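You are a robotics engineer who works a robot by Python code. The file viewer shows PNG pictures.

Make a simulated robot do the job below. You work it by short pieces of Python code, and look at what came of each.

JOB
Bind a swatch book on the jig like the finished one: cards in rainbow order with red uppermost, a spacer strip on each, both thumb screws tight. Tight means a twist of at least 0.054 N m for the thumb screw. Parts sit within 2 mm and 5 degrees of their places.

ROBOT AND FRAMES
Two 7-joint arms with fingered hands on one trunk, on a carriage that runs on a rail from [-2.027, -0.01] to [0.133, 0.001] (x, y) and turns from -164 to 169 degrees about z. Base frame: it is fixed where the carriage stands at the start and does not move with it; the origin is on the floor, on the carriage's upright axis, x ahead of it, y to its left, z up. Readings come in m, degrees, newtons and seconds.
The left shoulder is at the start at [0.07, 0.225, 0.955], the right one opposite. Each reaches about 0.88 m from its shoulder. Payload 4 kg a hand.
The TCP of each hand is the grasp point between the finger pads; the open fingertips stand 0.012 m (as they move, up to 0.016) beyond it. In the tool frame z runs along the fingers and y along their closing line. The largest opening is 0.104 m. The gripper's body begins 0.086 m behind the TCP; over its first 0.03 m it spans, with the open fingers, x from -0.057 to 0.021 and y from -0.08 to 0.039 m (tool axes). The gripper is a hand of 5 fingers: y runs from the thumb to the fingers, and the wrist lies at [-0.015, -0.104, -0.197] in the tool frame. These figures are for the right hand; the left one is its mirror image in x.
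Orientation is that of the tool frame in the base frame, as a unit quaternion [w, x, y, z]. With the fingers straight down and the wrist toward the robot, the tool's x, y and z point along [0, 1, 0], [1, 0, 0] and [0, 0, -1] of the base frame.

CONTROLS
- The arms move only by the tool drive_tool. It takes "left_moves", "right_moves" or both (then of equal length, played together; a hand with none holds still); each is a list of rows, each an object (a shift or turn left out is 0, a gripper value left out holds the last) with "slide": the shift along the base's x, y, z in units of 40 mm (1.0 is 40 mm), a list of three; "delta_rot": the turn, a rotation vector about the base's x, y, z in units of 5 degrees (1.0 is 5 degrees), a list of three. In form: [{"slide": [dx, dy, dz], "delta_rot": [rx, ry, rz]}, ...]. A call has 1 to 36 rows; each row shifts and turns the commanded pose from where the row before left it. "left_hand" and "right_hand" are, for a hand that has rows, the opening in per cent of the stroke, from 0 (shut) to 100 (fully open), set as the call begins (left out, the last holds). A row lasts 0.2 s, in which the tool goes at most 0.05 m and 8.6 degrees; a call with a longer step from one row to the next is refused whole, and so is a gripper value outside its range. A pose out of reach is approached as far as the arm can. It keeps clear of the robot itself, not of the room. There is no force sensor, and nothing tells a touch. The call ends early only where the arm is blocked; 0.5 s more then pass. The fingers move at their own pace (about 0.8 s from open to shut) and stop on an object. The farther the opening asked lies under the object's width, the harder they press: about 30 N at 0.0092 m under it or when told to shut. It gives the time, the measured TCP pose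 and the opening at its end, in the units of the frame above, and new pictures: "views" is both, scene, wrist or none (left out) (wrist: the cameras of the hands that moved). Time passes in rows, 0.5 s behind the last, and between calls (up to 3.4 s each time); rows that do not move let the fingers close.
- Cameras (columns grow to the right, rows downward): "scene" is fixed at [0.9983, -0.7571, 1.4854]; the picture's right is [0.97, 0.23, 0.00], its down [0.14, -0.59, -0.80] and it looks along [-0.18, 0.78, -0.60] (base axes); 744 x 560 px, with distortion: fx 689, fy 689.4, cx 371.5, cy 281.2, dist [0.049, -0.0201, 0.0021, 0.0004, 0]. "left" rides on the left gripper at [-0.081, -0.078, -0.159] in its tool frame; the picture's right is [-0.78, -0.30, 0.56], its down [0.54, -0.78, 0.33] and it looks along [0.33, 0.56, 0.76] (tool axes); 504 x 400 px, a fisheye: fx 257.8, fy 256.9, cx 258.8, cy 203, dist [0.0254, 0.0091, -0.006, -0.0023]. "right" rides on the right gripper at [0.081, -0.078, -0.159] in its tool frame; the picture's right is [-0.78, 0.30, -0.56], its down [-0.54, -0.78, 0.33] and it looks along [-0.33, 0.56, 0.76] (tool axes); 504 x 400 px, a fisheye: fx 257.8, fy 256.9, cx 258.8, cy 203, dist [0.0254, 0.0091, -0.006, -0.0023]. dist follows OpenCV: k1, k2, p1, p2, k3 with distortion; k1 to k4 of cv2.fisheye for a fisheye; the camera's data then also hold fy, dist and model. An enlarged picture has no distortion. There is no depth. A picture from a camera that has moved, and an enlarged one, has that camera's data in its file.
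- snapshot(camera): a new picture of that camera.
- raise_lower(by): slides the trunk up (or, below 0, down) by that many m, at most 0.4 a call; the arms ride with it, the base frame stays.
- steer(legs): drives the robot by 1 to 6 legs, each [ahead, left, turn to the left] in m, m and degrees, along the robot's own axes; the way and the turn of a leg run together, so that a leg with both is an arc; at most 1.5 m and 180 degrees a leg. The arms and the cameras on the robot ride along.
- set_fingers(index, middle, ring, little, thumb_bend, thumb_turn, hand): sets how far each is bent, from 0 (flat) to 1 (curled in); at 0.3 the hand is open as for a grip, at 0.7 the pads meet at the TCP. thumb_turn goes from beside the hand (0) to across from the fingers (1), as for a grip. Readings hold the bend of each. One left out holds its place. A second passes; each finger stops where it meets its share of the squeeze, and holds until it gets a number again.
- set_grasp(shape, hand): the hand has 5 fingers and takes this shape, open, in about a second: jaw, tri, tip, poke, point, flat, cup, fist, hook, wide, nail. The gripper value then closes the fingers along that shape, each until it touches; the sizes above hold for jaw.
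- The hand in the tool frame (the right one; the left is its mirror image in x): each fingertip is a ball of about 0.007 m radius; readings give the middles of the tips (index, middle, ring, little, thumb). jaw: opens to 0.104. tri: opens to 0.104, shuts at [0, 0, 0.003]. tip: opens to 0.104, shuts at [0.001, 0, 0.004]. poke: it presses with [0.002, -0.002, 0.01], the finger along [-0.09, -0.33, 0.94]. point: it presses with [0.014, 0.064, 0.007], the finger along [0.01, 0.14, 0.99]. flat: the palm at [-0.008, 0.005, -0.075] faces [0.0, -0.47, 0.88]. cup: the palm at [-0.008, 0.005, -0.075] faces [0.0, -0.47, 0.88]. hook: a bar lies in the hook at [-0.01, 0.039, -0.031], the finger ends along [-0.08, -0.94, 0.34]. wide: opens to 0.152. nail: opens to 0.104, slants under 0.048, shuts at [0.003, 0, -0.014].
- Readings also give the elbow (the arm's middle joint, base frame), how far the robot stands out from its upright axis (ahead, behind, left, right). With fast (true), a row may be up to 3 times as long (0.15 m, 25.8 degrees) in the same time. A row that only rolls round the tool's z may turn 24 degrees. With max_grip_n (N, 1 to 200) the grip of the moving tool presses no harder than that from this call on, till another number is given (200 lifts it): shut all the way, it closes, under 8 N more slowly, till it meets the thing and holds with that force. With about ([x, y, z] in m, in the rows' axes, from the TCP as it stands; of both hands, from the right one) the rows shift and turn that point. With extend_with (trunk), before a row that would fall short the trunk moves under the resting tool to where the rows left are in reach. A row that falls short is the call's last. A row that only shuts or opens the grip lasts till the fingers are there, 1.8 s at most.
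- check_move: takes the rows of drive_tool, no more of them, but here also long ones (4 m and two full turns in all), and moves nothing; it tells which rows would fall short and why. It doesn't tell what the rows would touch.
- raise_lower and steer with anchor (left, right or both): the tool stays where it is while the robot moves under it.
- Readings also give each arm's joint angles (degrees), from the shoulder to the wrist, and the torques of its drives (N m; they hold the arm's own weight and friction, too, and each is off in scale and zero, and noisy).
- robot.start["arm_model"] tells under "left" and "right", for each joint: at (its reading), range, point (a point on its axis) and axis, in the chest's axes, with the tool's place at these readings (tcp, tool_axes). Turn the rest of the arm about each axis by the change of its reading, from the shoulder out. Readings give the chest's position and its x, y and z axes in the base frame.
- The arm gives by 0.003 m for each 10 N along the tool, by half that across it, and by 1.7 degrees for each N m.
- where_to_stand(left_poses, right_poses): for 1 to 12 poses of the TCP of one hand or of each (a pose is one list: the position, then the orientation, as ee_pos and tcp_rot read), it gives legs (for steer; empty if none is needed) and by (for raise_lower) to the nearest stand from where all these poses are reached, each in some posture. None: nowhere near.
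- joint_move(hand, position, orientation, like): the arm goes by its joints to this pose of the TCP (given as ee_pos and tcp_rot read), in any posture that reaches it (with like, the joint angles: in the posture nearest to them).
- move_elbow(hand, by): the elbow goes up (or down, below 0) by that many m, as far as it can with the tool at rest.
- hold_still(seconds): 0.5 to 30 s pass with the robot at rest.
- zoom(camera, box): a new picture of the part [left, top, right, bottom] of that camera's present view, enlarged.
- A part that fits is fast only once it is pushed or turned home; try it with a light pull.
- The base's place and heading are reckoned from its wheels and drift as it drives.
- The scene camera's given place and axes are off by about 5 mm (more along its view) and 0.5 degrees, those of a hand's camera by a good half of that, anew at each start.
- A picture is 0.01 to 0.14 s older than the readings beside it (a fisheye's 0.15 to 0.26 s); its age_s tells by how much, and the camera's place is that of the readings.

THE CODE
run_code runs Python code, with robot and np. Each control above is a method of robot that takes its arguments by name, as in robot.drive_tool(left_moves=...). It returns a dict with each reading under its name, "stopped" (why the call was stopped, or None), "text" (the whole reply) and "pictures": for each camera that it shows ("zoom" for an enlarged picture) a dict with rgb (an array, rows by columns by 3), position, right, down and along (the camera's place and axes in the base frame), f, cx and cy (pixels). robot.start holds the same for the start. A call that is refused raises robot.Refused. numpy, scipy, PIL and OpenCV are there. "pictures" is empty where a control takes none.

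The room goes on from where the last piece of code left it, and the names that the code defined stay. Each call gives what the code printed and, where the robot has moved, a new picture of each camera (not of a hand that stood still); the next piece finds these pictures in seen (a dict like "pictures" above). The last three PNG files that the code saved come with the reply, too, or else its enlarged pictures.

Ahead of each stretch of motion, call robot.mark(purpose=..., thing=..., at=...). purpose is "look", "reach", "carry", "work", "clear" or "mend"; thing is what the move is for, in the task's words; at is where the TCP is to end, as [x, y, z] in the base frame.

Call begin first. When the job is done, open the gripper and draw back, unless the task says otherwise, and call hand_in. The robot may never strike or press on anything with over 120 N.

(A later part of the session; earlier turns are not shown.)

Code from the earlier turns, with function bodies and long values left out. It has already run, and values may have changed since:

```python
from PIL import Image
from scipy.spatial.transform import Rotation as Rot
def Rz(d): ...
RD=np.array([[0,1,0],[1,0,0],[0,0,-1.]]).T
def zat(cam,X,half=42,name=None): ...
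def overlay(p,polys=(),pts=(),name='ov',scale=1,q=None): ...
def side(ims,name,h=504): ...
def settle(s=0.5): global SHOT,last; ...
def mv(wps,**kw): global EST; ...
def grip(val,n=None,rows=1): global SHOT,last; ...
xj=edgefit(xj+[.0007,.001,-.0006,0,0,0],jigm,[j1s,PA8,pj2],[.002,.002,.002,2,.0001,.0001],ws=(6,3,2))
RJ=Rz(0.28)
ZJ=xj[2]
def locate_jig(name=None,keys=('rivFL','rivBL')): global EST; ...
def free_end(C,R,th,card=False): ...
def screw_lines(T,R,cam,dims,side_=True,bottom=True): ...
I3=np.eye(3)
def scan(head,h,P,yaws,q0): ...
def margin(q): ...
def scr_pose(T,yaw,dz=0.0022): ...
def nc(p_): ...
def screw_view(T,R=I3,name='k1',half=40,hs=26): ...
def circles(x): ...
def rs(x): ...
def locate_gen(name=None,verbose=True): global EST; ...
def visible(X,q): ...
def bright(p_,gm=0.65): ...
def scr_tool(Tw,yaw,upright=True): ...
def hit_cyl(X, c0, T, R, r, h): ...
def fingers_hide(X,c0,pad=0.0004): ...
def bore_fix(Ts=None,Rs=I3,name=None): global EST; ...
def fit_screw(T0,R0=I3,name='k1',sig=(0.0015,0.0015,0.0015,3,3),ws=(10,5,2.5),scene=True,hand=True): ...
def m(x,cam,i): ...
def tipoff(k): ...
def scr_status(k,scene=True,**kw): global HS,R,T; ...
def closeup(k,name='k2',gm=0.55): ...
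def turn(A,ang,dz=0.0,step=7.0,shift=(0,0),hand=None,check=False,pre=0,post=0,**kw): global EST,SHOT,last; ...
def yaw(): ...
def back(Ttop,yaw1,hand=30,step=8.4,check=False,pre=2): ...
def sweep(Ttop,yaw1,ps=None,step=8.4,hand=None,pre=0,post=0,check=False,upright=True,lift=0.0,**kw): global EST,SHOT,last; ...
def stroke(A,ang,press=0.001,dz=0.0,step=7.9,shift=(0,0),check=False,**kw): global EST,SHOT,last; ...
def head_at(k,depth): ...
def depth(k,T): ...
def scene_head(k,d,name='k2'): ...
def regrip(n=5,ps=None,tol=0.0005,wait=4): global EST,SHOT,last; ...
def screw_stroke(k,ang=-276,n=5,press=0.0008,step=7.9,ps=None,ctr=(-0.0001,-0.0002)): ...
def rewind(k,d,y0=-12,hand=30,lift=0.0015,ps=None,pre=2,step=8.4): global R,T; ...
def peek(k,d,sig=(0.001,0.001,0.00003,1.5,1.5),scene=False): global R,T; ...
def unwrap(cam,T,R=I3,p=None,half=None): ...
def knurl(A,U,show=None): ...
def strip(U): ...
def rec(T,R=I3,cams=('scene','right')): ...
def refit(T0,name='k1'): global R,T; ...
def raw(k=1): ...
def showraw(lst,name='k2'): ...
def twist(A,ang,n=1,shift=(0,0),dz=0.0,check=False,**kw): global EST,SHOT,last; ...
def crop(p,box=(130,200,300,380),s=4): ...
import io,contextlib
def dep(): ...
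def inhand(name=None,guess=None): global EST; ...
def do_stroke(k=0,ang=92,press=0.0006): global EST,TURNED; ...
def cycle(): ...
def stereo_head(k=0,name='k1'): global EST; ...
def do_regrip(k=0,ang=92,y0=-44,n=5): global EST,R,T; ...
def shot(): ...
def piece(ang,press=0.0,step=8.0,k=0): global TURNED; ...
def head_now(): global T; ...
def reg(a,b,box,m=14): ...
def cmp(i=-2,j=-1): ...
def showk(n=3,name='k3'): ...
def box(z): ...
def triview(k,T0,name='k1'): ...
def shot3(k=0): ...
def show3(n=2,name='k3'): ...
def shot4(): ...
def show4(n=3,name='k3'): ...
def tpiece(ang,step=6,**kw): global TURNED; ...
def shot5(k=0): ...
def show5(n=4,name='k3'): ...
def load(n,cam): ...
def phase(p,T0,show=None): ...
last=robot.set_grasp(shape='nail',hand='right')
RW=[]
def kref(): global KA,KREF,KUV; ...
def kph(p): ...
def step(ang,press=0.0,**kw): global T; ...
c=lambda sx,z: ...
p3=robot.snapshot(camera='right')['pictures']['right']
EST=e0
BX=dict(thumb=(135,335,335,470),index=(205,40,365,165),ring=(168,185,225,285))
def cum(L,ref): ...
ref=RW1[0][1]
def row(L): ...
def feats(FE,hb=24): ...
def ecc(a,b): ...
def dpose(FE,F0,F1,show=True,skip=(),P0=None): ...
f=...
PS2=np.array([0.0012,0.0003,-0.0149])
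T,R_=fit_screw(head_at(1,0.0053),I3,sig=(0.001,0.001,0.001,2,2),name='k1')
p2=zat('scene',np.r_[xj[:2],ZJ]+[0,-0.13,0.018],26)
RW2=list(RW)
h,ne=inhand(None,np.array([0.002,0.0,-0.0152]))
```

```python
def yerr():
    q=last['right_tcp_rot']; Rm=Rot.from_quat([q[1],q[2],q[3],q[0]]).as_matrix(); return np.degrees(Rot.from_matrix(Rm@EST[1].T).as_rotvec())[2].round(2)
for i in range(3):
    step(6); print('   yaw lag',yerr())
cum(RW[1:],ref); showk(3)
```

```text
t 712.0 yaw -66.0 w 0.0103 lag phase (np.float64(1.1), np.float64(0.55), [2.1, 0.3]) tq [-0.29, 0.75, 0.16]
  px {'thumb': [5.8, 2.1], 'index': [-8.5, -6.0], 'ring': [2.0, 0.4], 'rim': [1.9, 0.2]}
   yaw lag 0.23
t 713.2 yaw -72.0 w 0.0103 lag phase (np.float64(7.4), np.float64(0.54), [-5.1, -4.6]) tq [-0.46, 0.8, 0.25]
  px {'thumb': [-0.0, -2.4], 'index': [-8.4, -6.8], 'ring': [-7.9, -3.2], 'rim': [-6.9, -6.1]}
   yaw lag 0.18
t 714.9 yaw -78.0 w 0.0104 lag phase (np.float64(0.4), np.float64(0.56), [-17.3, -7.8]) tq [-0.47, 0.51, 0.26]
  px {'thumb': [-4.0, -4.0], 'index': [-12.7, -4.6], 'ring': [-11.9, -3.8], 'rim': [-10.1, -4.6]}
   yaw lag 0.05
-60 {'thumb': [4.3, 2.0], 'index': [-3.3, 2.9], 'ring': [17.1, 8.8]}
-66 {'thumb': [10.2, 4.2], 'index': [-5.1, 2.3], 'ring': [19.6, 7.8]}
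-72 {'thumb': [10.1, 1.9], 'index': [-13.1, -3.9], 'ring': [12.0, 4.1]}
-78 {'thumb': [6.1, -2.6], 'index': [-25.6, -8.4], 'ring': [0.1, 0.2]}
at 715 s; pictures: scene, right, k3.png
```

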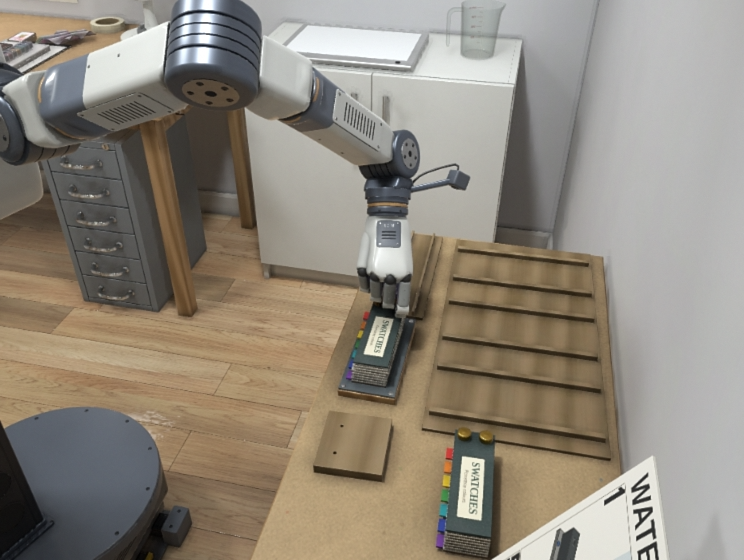

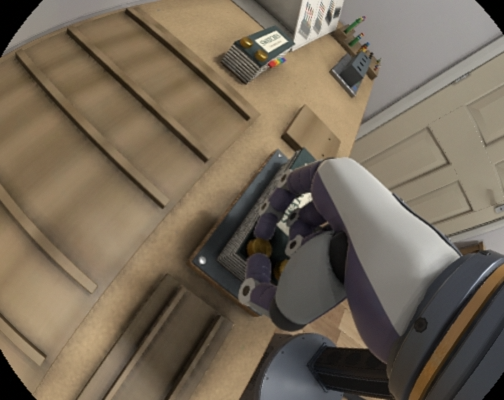

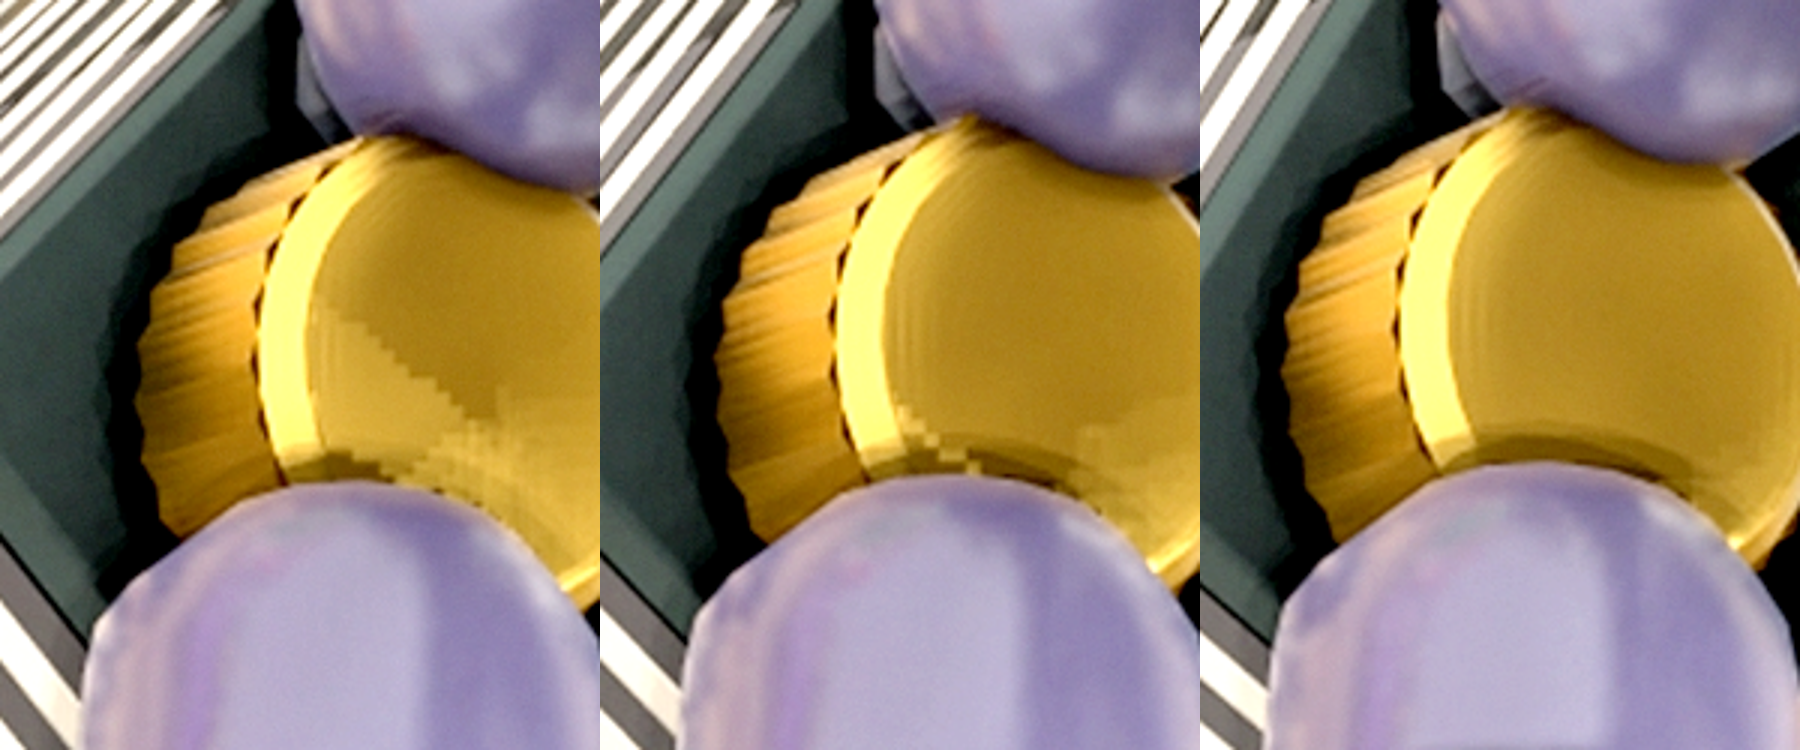

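```python
def lag():
    global EST
    keep=EST; locate_gen(); d=(EST[0]-keep[0])*1e3; EST=keep; return d
lag()
print(last['right_ee_pos'],last['right_fingertips'][0],last['right_fingertips'][4], yerr())
h2,ne=inhand(None,np.array([0.002,0.0,-0.0152])); print((h2*1e3).round(2),ne)
p1=zat('scene',np.r_[xj[:2],0.85],26); Image.fromarray(p1['rgb']).save('k3.png')
```

```text
riv 2 corners 2 refine [-0.05  0.28  0.45] true-est mm [-1.  -0.4  0.1] [-0.01  0.2  -0.09] true-read [-0.8 -0.4 -0.6]
[0.8568, 0.0317, 0.8498] [0.0054, 0.0122, -0.0147] [0.0024, -0.0144, -0.0152] 0.05
[  3.42  -0.04 -15.11] 60
at 715 s; pictures: k3.png
```

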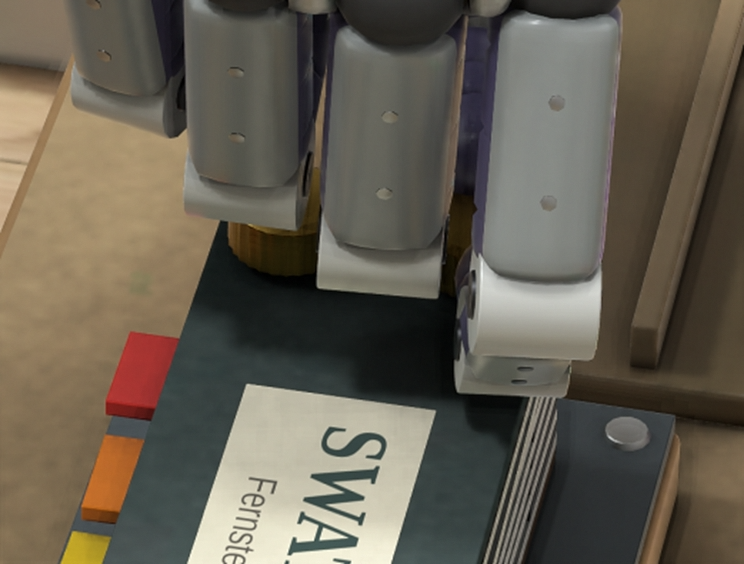

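```python
def step2(ang,sx=0.0,sy=0.0,**kw):
    global T
    head_now(); sh=(EST[1]@np.array([sx,sy,0]))[:2]
    with contextlib.redirect_stdout(io.StringIO()) as f: stroke(T,-ang,press=0.0,step=6,shift=sh,**kw)
    e1=yerr(); settle(); shot(); print('t',last['clock'],'yaw',round(yaw(),1),'w',last['right_width'],'lag phase',kph(RW[-1][1]),'tq',last['right_joint torques'][4:],'yaw lag',e1,yerr(),last['right_fingertips'][0],last['right_fingertips'][4]); cum(RW[-1:],ref)
step2(4,sx=0.0012,right_hand=0.0,max_grip_n=30)
lag(); showk(3)
```

```text
t 716.1 yaw -82.0 w 0.0094 lag phase (np.float64(1.1), np.float64(0.56), [-2.4, 2.8]) tq [0.02, 0.7, 0.23] yaw lag 0.25 0.14 [0.0036, 0.0108, -0.0123] [0.0011, -0.0138, -0.0151]
-82 {'thumb': [20.4, 6.3], 'index': [-6.2, 1.1], 'ring': [15.0, 10.8]}
riv 2 corners 2 refine [-0.01  0.28  0.41] true-est mm [-0.4 -0.5  0.3] [-0.01  0.12  0.05] true-read [ 0.6  1.2 -0.1]
at 717 s; pictures: scene, right, k3.png
```

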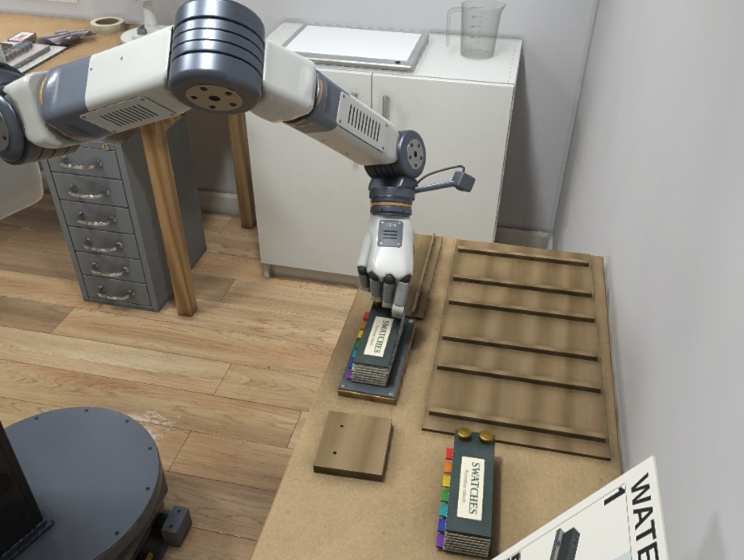

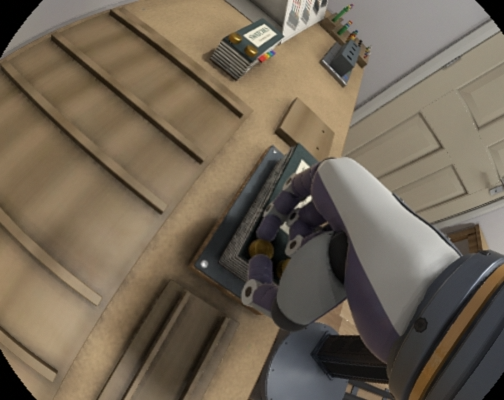

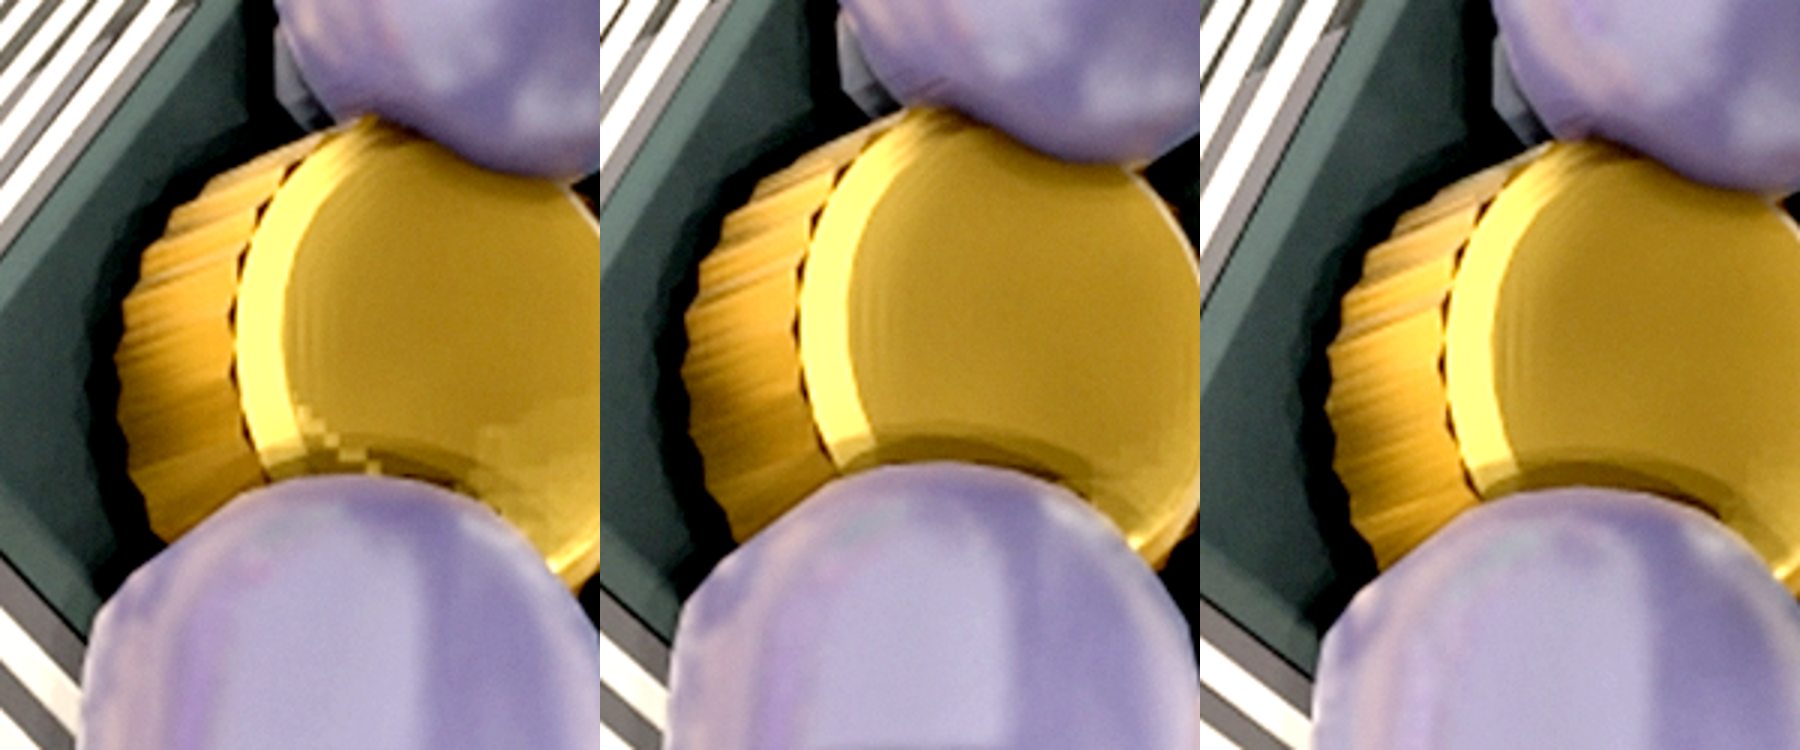

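```python
step2(6,sx=0.0003)
lag(); showk(3)
```

```text
t 717.7 yaw -88.0 w 0.0088 lag phase (np.float64(6.2), np.float64(0.56), [-6.0, 3.6]) tq [0.24, 0.52, 0.43] yaw lag 0.4 0.28 [0.0027, 0.0123, -0.0129] [0.0, -0.0138, -0.015]
-88 {'thumb': [21.6, 7.4], 'index': [-3.3, 5.3], 'ring': [11.8, 11.3]}
riv 2 corners 2 refine [0.01 0.25 0.41] true-est mm [-0.5 -0.7  0.4] [-0.08 -0.01  0.26] true-read [ 0.6  1.3 -0.2]
at 718 s; pictures: scene, right, k3.png
```

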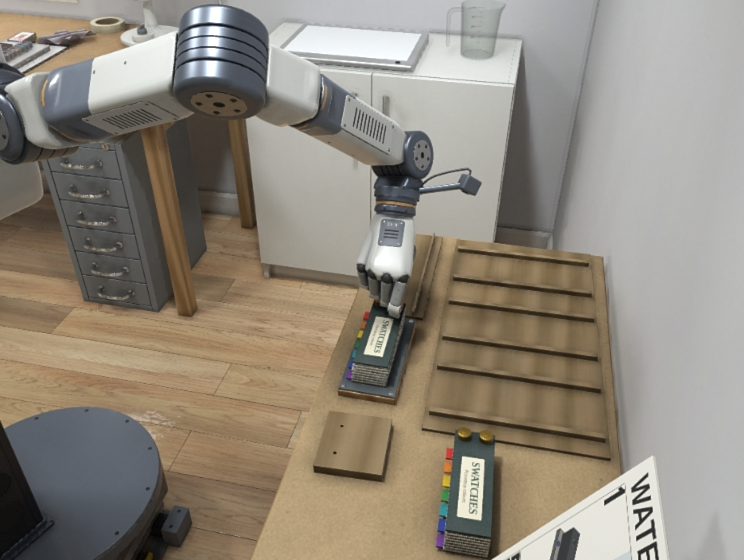

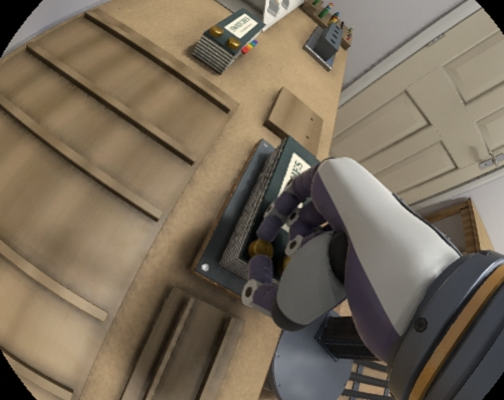

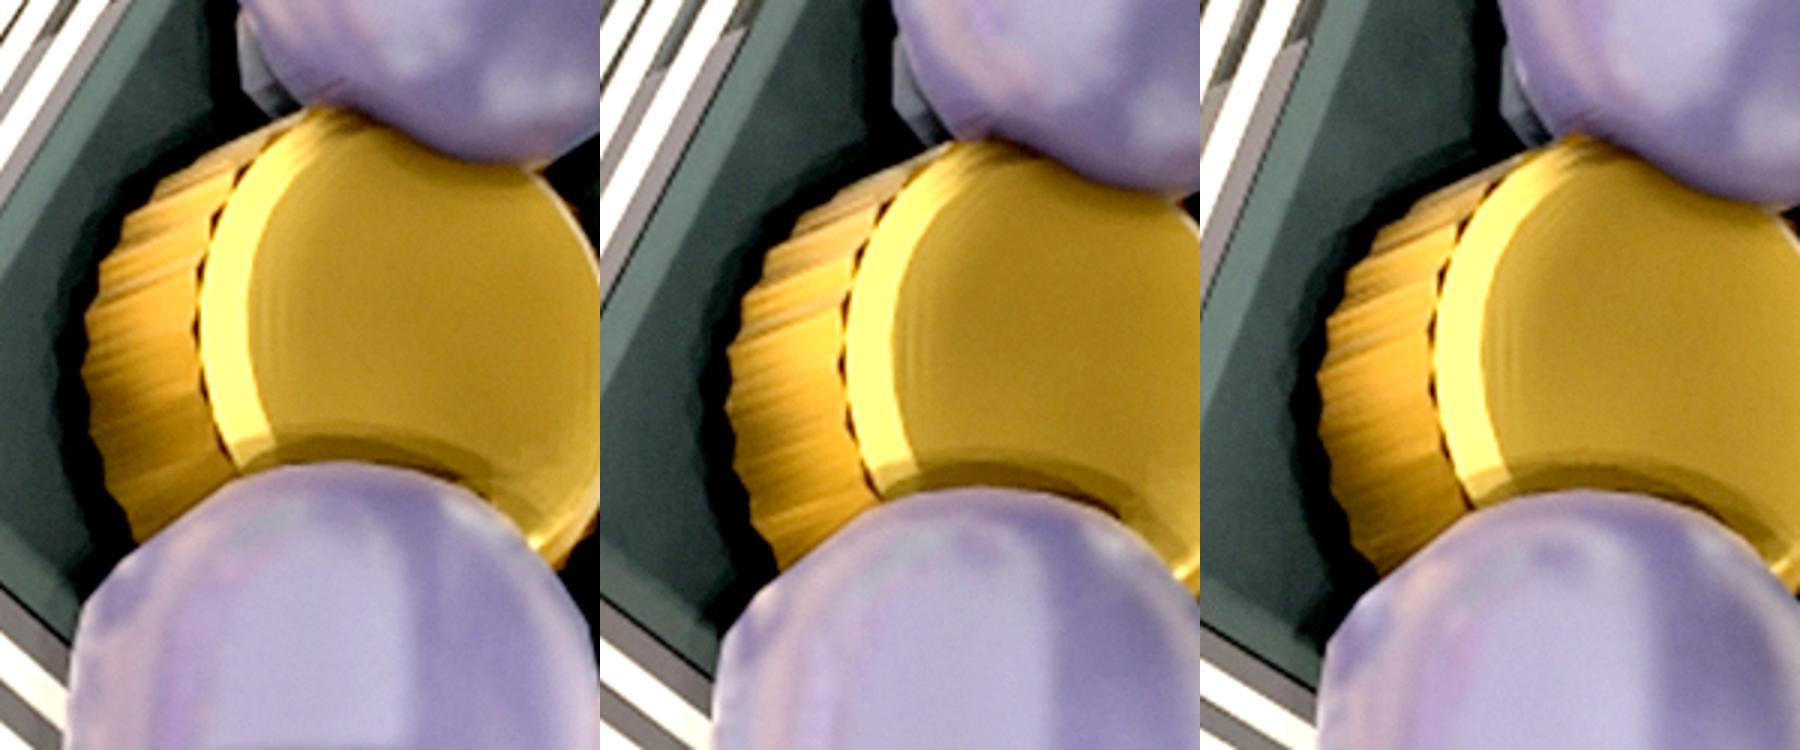

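```python
FE1=[((478,160),None,2.0),((405,105),None,1.9),((218,52),0.835,None),((226,104),0.81,None),((200,268),0.816,None),((274,118),0.812,None),((100,316),0.81,None),((320,46),0.81,None),((365,374),0.1,None),((440,150),None,1.9),((180,305),0.81,None),((152,212),0.81,None),((362,122),None,2.0)]
FA=feats(FE1)
robot.mark(purpose='clear',thing='thumb screw',at=[0.858,0.031,0.849])
grip(24); settle()
FB=feats(FE1); x=dpose(FE1,FA,FB); print('twist N m',-np.degrees(x[5])/1.7)
locate_gen()
p2=zat('scene',np.r_[xj[:2],ZJ]+[0,-0.13,0.018],26)
im=overlay(p2,[np.array([c(-1,0),c(1,0),c(1,0.0394),c(-1,0.0394),c(-1,0)])],name='k2',scale=2)
p1=zat('scene',np.r_[xj[:2],0.84]+[0,-0.06,0],60); Image.fromarray(p1['rgb']).save('k3.png')
```

```text
t719.2 pos [0.8587 0.0316 0.8481] err mm [ 0.3 -0.8 -1. ] deg [-0.22  0.01 -0.18] w 0.0258 stopped None 
 q [-12.9, 114.4, -27.9, 88.6, -80.0, 84.4, -29.0] chest z 1.1068 tips [0.0019, 0.0202, -0.014] [0.0022, -0.0198, -0.0147]
(478, 160) [-0.44 -1.34  0.95] [-3.12 -9.34] 0.9971
(405, 105) [ 0.1  -1.56  0.67] [ -2.85 -11.71] 0.9994
(218, 52) [ 0.99 -0.17  0.84] [ -2.75 -13.46] 0.9942
(226, 104) [ 0.94 -0.13  0.81] [ -0.09 -10.61] 0.9998
(200, 268) [0.88 0.05 0.82] [ 6.58 -8.02] 0.9979
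(274, 118) [ 0.88 -0.16  0.81] [  0.93 -10.87] 0.9954
(100, 316) [0.93 0.13 0.81] [ 7.21 -2.05] 0.9981
(320, 46) [ 0.87 -0.56  0.81] [ -2.55 -13.33] 0.9984
(365, 374) [-0.51 -0.01  0.1 ] [ -0.58 -12.9 ] 0.9787
(440, 150) [-0.23 -1.36  0.74] [ -2.93 -10.66] 0.9993
(180, 305) [0.88 0.09 0.81] [ 9.08 -6.65] 0.9978
(152, 212) [0.94 0.03 0.81] [ 4.3  -6.39] 0.9993
(362, 122) [ 0.15 -1.59  0.32] [ -0.79 -13.67] 0.9969
shift mm [-0.04   0.808 -0.878] rot deg [ 0.0997  0.0412 -0.3131] sd [0.037 0.04  0.096] [0.0148 0.0191 0.0096] rms 0.52
twist N m 0.18418861393275826
riv 2 corners 2 refine [0.01 0.31 0.5 ] true-est mm [-0.5  0.1 -0.6] [ 0.02  0.01 -0.08] true-read [-0.7  0.9  0.3]
at 720 s; pictures: scene, right, k2.png, k3.png
```

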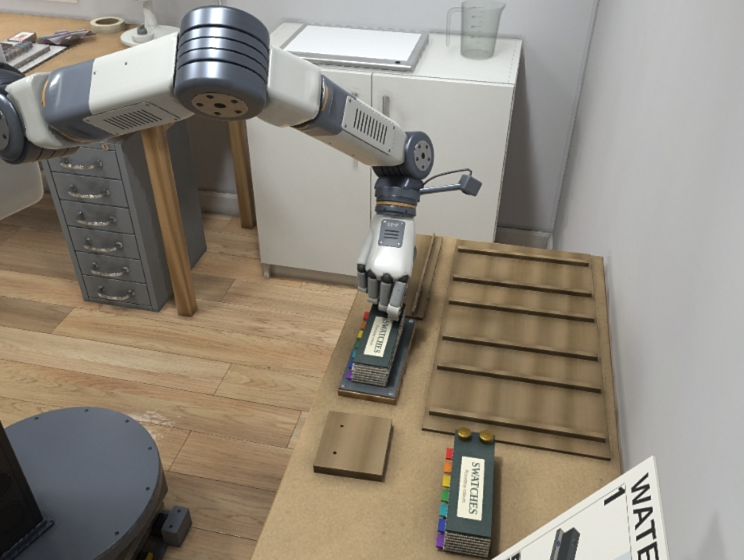

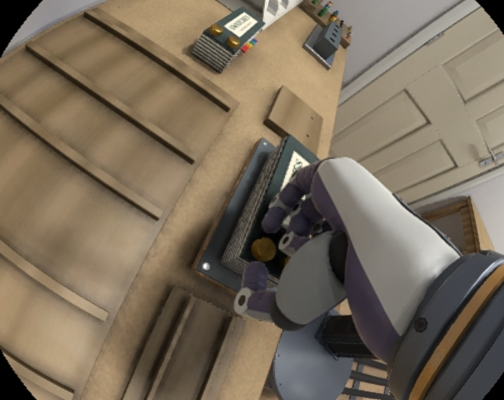

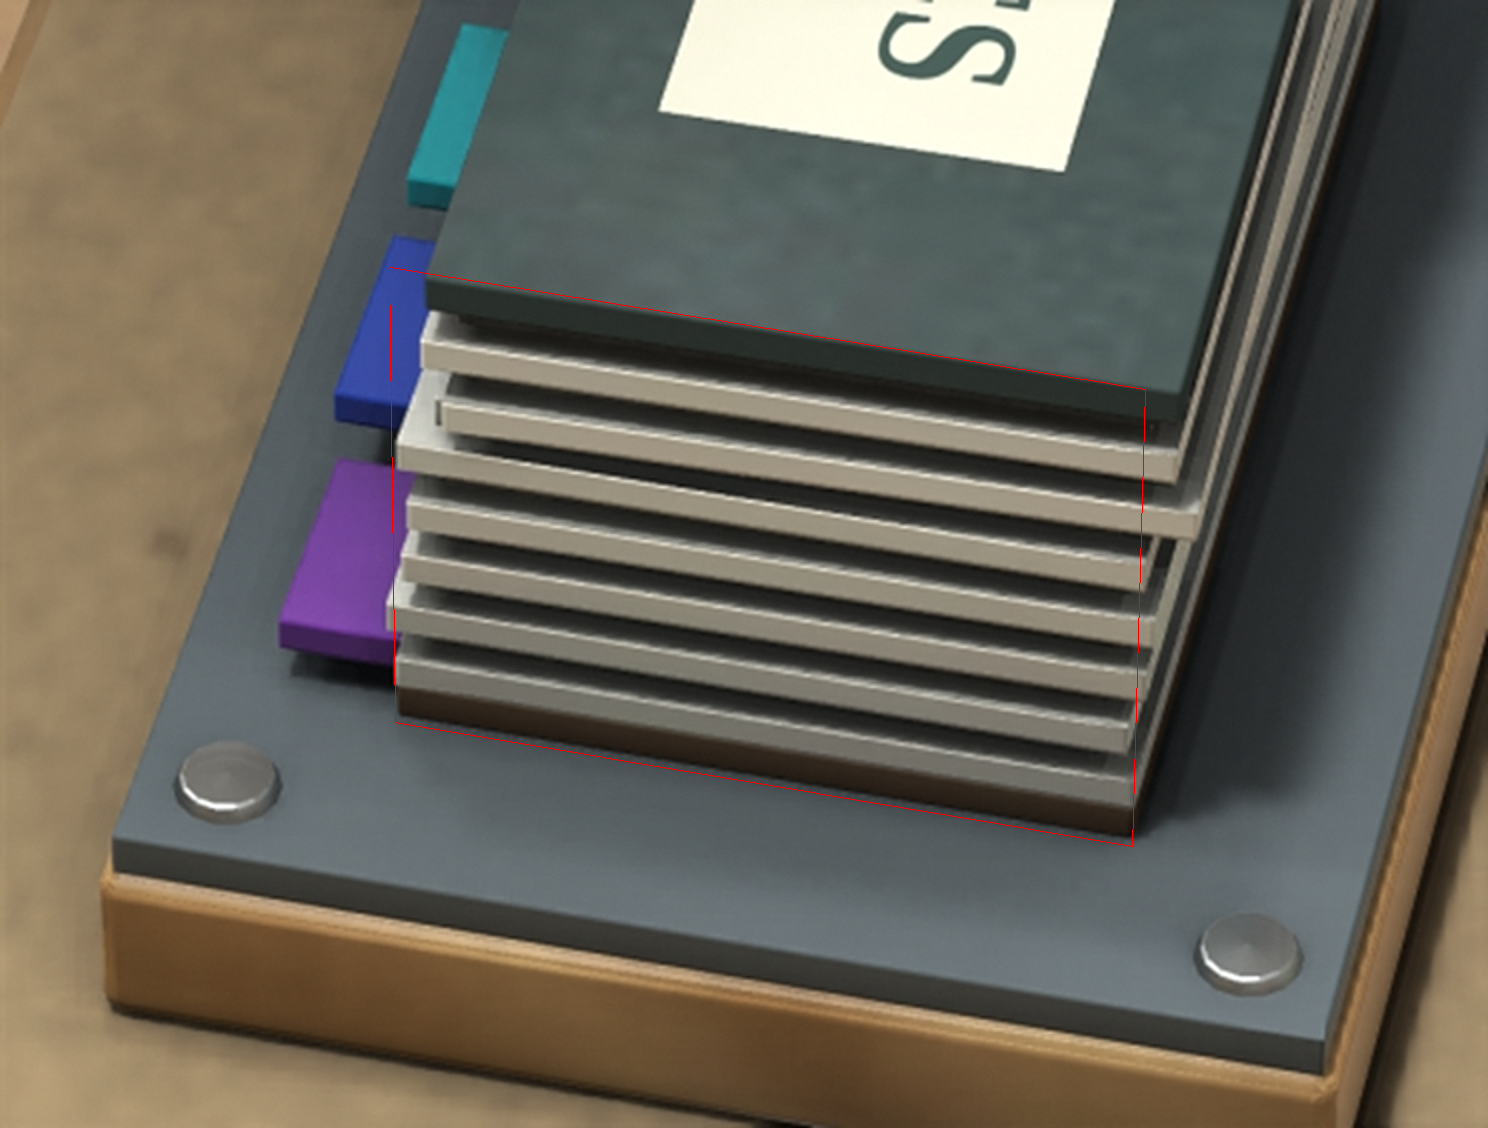

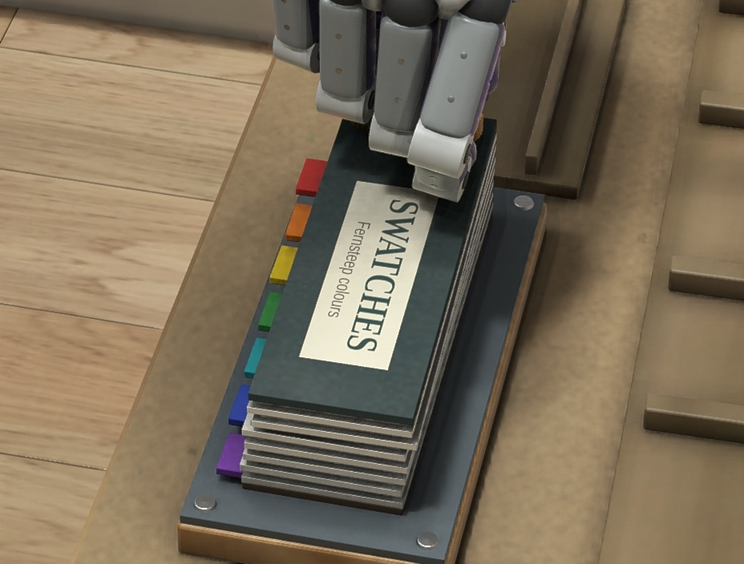

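```python
Rq=Rz(-90)@RD; print(Rq.round(2), (Rz(yaw())@RD@EST[1].T).round(3))
TB=np.array([0.0023,-0.0187,-0.0147])
edge=xj[:3]+RJ@np.array([0.024,-0.117,0]); print(edge)
thumb=np.array([edge[0]+0.003+0.008+0.003,edge[1],0.8432]); tp=thumb-Rq@TB; print(tp)
p0=EST[0]
wps=[(p0+[0.004,0,0.010],None,0.012),(np.array([0.880,0.022,0.866]),Rq,0.02),(np.array([tp[0]+0.003,-0.085,0.862]),Rq,0.035),(np.array([tp[0]+0.002,tp[1],0.850]),Rq,0.018),(tp,Rq,0.010)]
mv(wps,check=True)
```

```text
[[ 1.  0.  0.]
 [ 0. -1.  0.]
 [ 0.  0. -1.]] [[ 1.     0.     0.002]
 [-0.     1.     0.002]
 [-0.002 -0.002  1.   ]]
[ 0.8699 -0.0857  0.8153]
[ 0.8816 -0.1044  0.8285]
10 every row is in reach
right fingertips at the last pose, as now bent (base frame): [[0.884, -0.126, 0.844], [0.874, -0.102, 0.877], [0.857, -0.098, 0.885], [0.846, -0.097, 0.892], [0.884, -0.086, 0.845]]
at 720 s; pictures: scene
```

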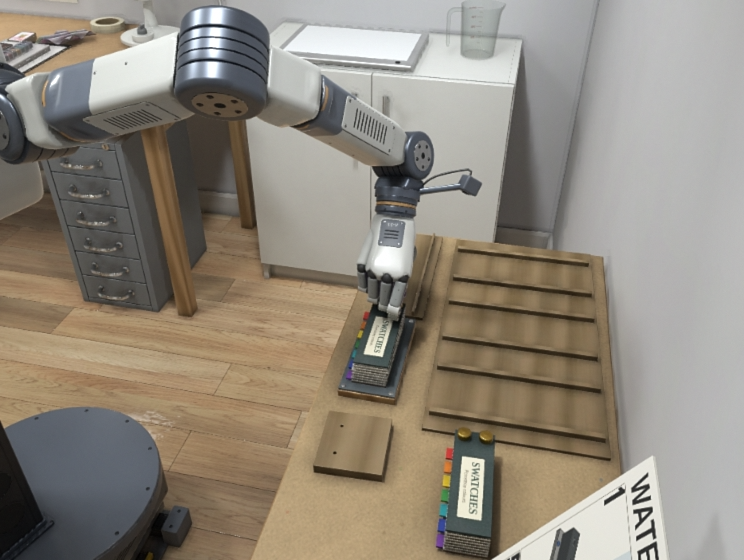

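```python
robot.mark(purpose='reach',thing='cards',at=tp.round(3).tolist())
mv(wps); settle()
print(last['right_fingertips'])
with contextlib.redirect_stdout(io.StringIO()) as f: locate_gen()
print(f.getvalue(), 'thumb',(EST[0]+EST[1]@TB).round(4),'want',thumb.round(4))
p2=zat('scene',np.r_[xj[:2],ZJ]+[0.01,-0.13,0.025],32)
im=overlay(p2,[np.array([c(-1,0),c(1,0),c(1,0.0394),c(-1,0.0394),c(-1,0)])],name='k2')
p3=zat('right',edge+[0,0,0.028],45); overlay(p3,[np.array([c(1,z_),xj[:3]+RJ@np.array([0.024,-0.06,z_])]) for z_ in (0.003,0.0394)],pts=[EST[0]+EST[1]@TB],name='k3',scale=2)
```

```text
t722.1 pos [ 0.8814 -0.1056  0.8303] err mm [-0.2 -1.2  1.8] deg [-0.11 -0.11 -0.23] w 0.0255 stopped None 
 q [1.6, 117.3, -59.4, 86.2, -77.2, 68.7, -40.3] chest z 1.1069 tips [0.0019, 0.0202, -0.014] [0.0022, -0.0198, -0.0147]
[[0.0019, 0.0202, -0.014], [-0.0076, -0.003, -0.0472], [-0.0251, -0.0072, -0.0548], [-0.0354, -0.0082, -0.0621], [0.0022, -0.0198, -0.0147]]
Traceback (most recent call last):
  File "code333", line 4, in <module>
    with contextlib.redirect_stdout(io.StringIO()) as f: locate_gen()
                                                         ~~~~~~~~~~^^
  File "code47", line 25, in edgefit
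    wt=np.concatenate([t[2] for t in T])
ValueError: need at least one array to concatenate
at 723 s; pictures: scene, right
```

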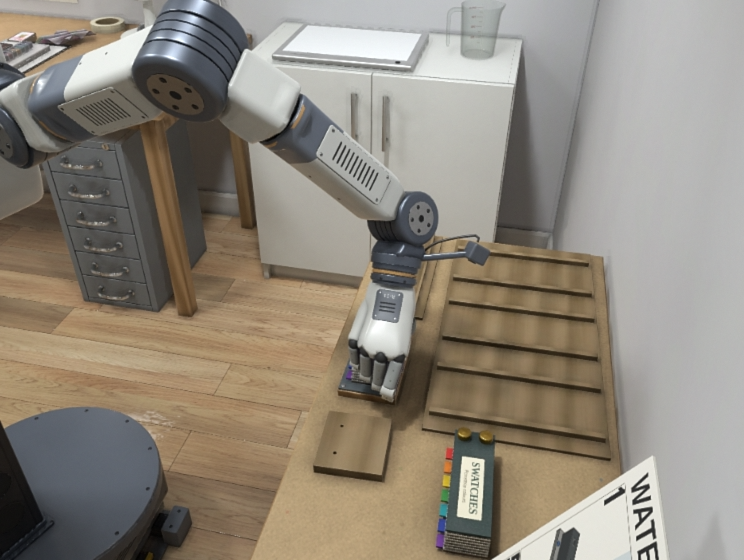

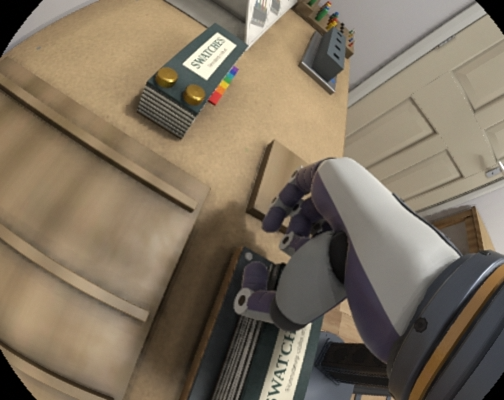

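```python
print(EST[0],last['right_ee_pos'])
p2=zat('scene',np.r_[xj[:2],ZJ]+[0.01,-0.13,0.025],32)
im=overlay(p2,[np.array([c(-1,0),c(1,0),c(1,0.0394),c(-1,0.0394),c(-1,0)])],name='k2',scale=1.5)
p3=zat('right',edge+[0,0.01,0.028],50); overlay(p3,[np.array([c(1,z_),xj[:3]+RJ@np.array([0.024,-0.06,z_])]) for z_ in (0.003,0.0394)],pts=[EST[0]+EST[1]@TB],name='k3',scale=2)
```

```text
[ 0.8816 -0.1044  0.8285] [0.8812, -0.1055, 0.8302]
at 723 s; pictures: k2.png, k3.png
```

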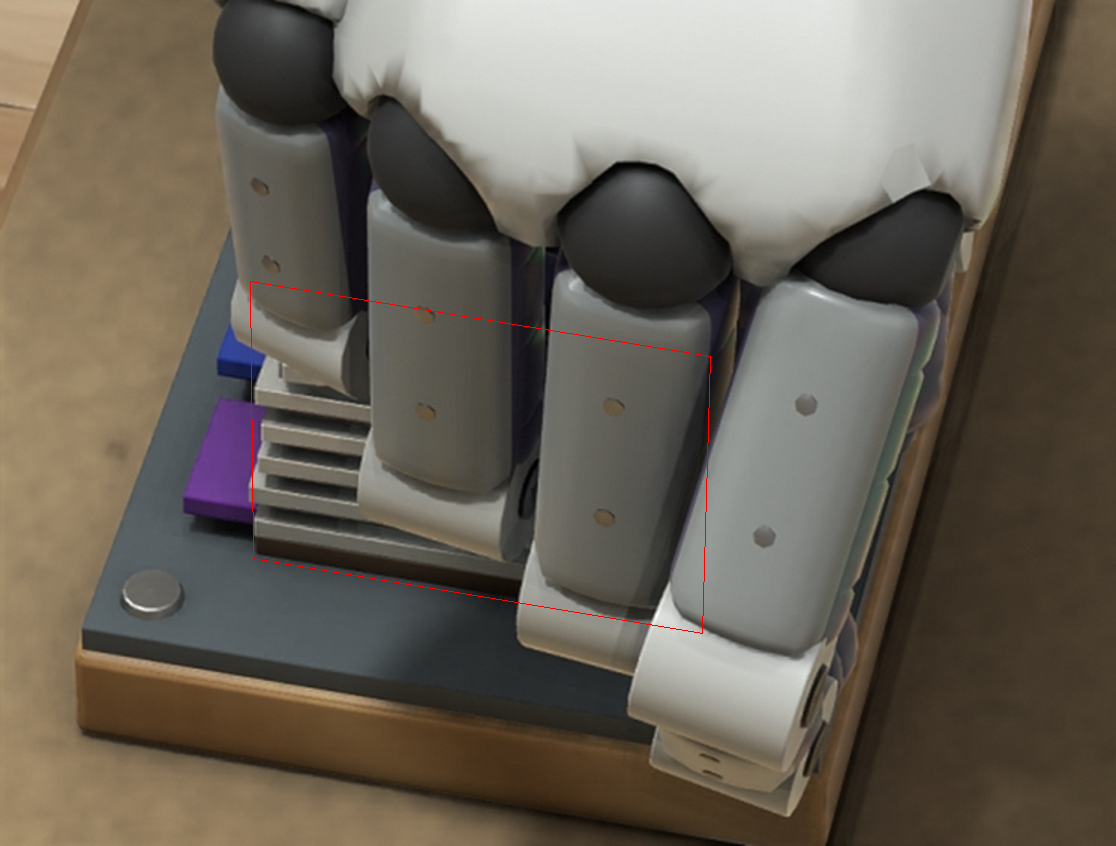

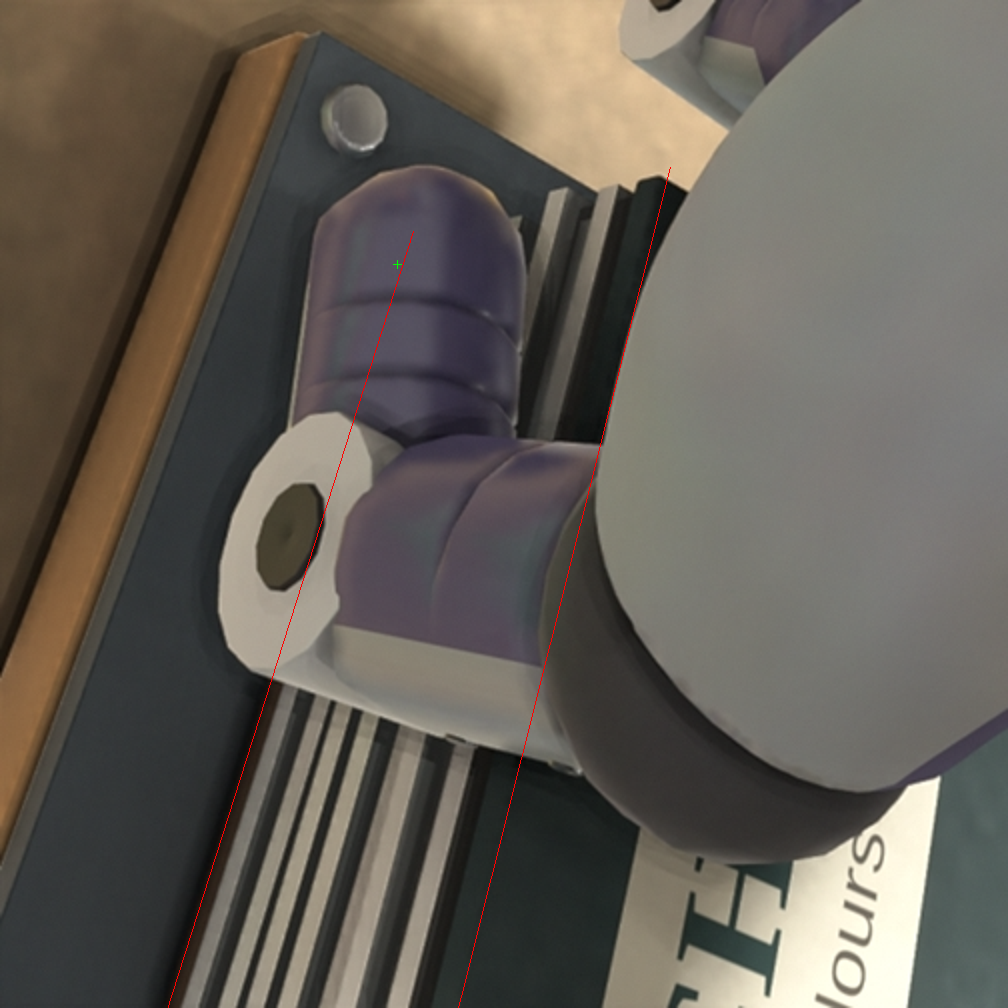

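```python
tp2=EST[0]+[-0.0053,0,-0.0012]
robot.mark(purpose='work',thing='cards',at=tp2.round(3).tolist())
mv([(tp2,Rq,0.0015)]); settle()
p2=zat('scene',np.r_[xj[:2],ZJ]+[0.01,-0.13,0.025],32)
im=overlay(p2,[np.array([c(-1,0),c(1,0),c(1,0.0394),c(-1,0.0394),c(-1,0)])],name='k2',scale=1.5)
p3b=zat('right',edge+[0,0.01,0.028],50); overlay(p3b,[np.array([c(1,z_),xj[:3]+RJ@np.array([0.024,-0.06,z_])]) for z_ in (0.003,0.0394)],name='k3',scale=2)
```

```text
t723.9 pos [ 0.8761 -0.1065  0.8276] err mm [-0.2 -2.1  0.3] deg [ 0.   -0.11 -0.23] w 0.0255 stopped None 
 q [1.7, 117.7, -59.9, 87.4, -77.3, 68.2, -39.5] chest z 1.1069 tips [0.0019, 0.0202, -0.014] [0.0022, -0.0198, -0.0147]
at 725 s; pictures: scene, right, k2.png, k3.png
```

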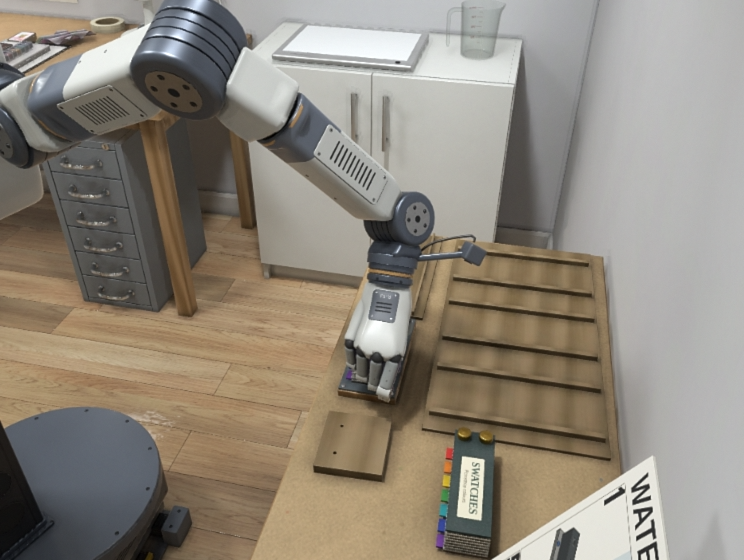

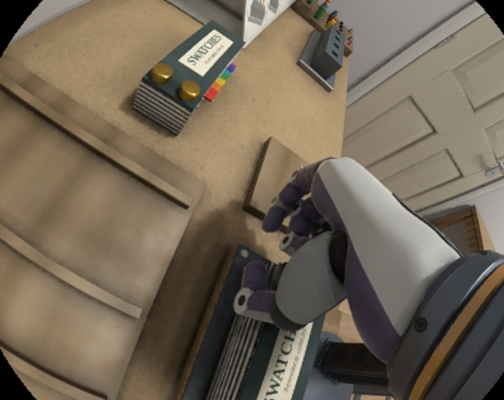

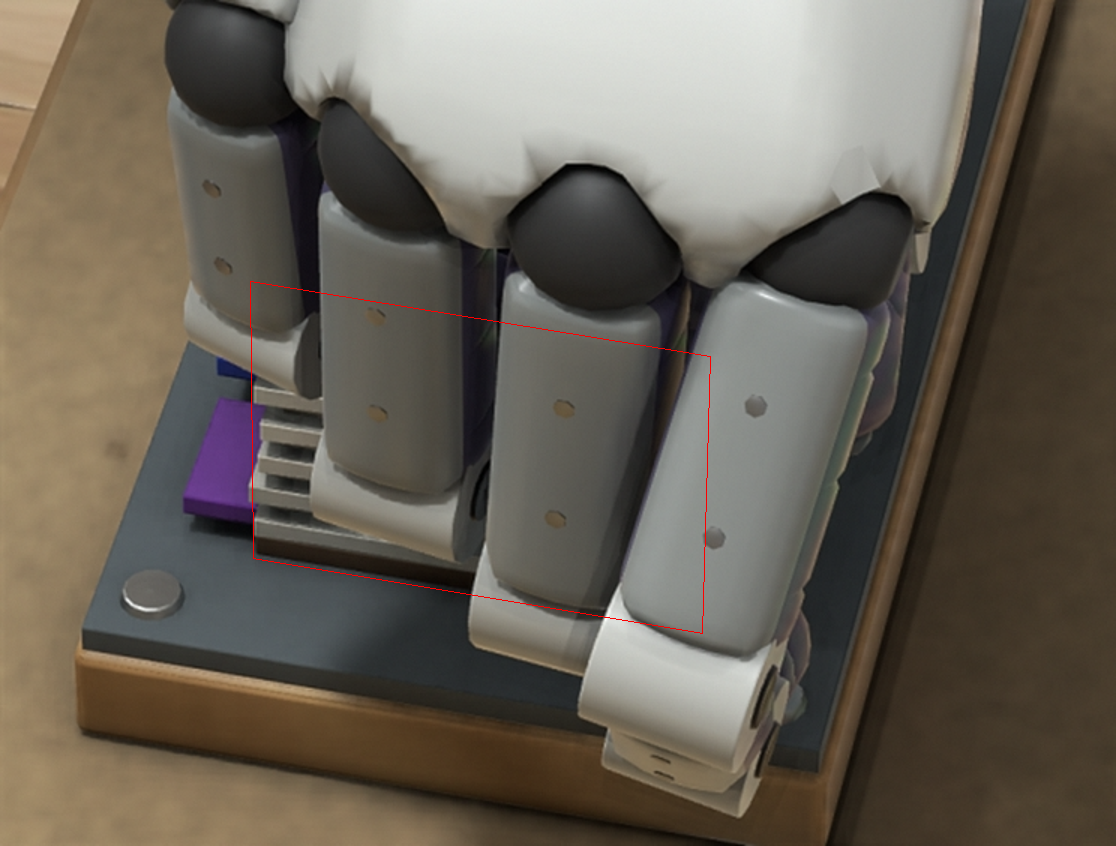

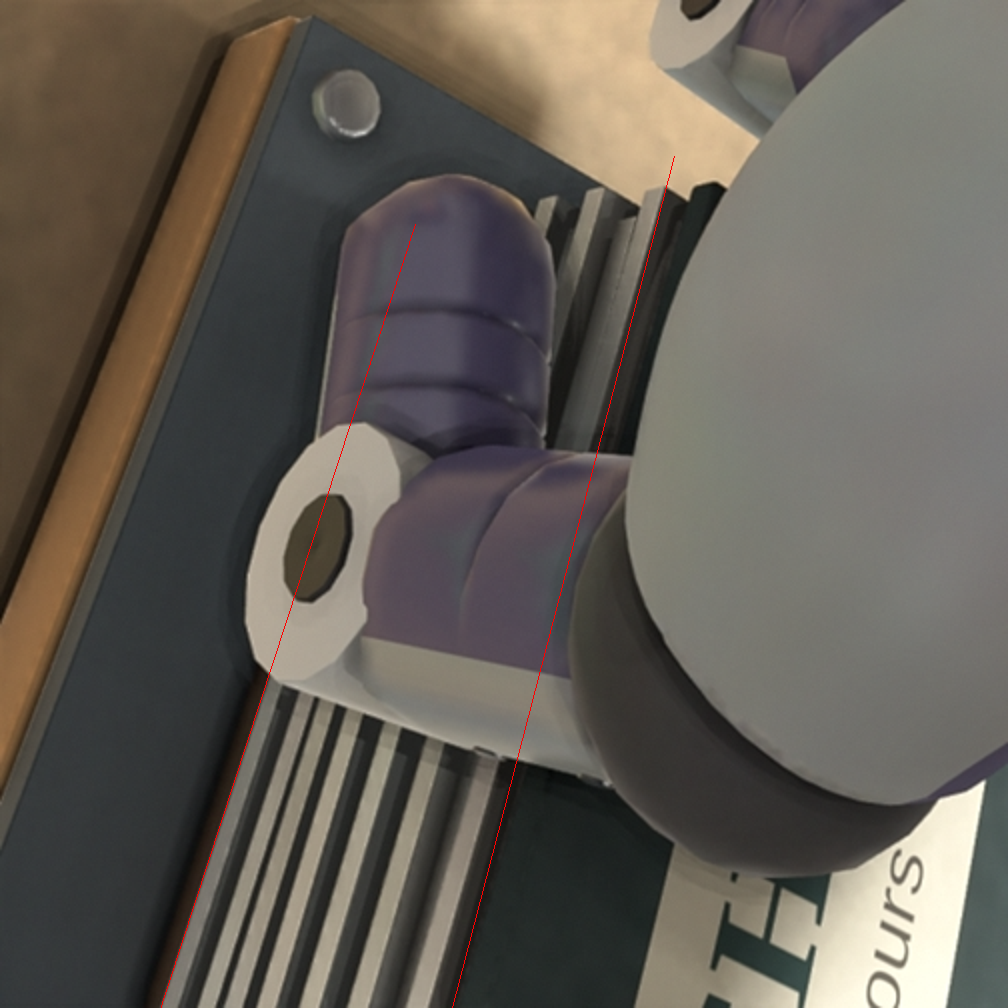

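```python
p0=EST[0]; tp3=np.array([0.880,-0.085,0.915])
robot.mark(purpose='clear',thing='cards',at=tp3.tolist())
mv([(p0+[0.007,0,0.003],Rq,0.008),(p0+[0.010,0.002,0.040],Rq,0.025),(tp3,Rq,0.035)])
p2=zat('scene',np.r_[xj[:2],ZJ]+[0,-0.13,0.018],26)
im=overlay(p2,[np.array([c(-1,0),c(1,0),c(1,0.0394),c(-1,0.0394),c(-1,0)])],name='k2',scale=2)
```

```text
t726.2 pos [ 0.8827 -0.0868  0.9165] err mm [ 2.7 -1.8  1.5] deg [-0.11 -0.11 -0.23] w 0.0255 stopped None 
 q [4.0, 125.9, -55.3, 87.5, -72.4, 76.6, -45.3] chest z 1.1068 tips [0.0019, 0.0202, -0.014] [0.0022, -0.0198, -0.0147]
at 726 s; pictures: scene, right, k2.png
```

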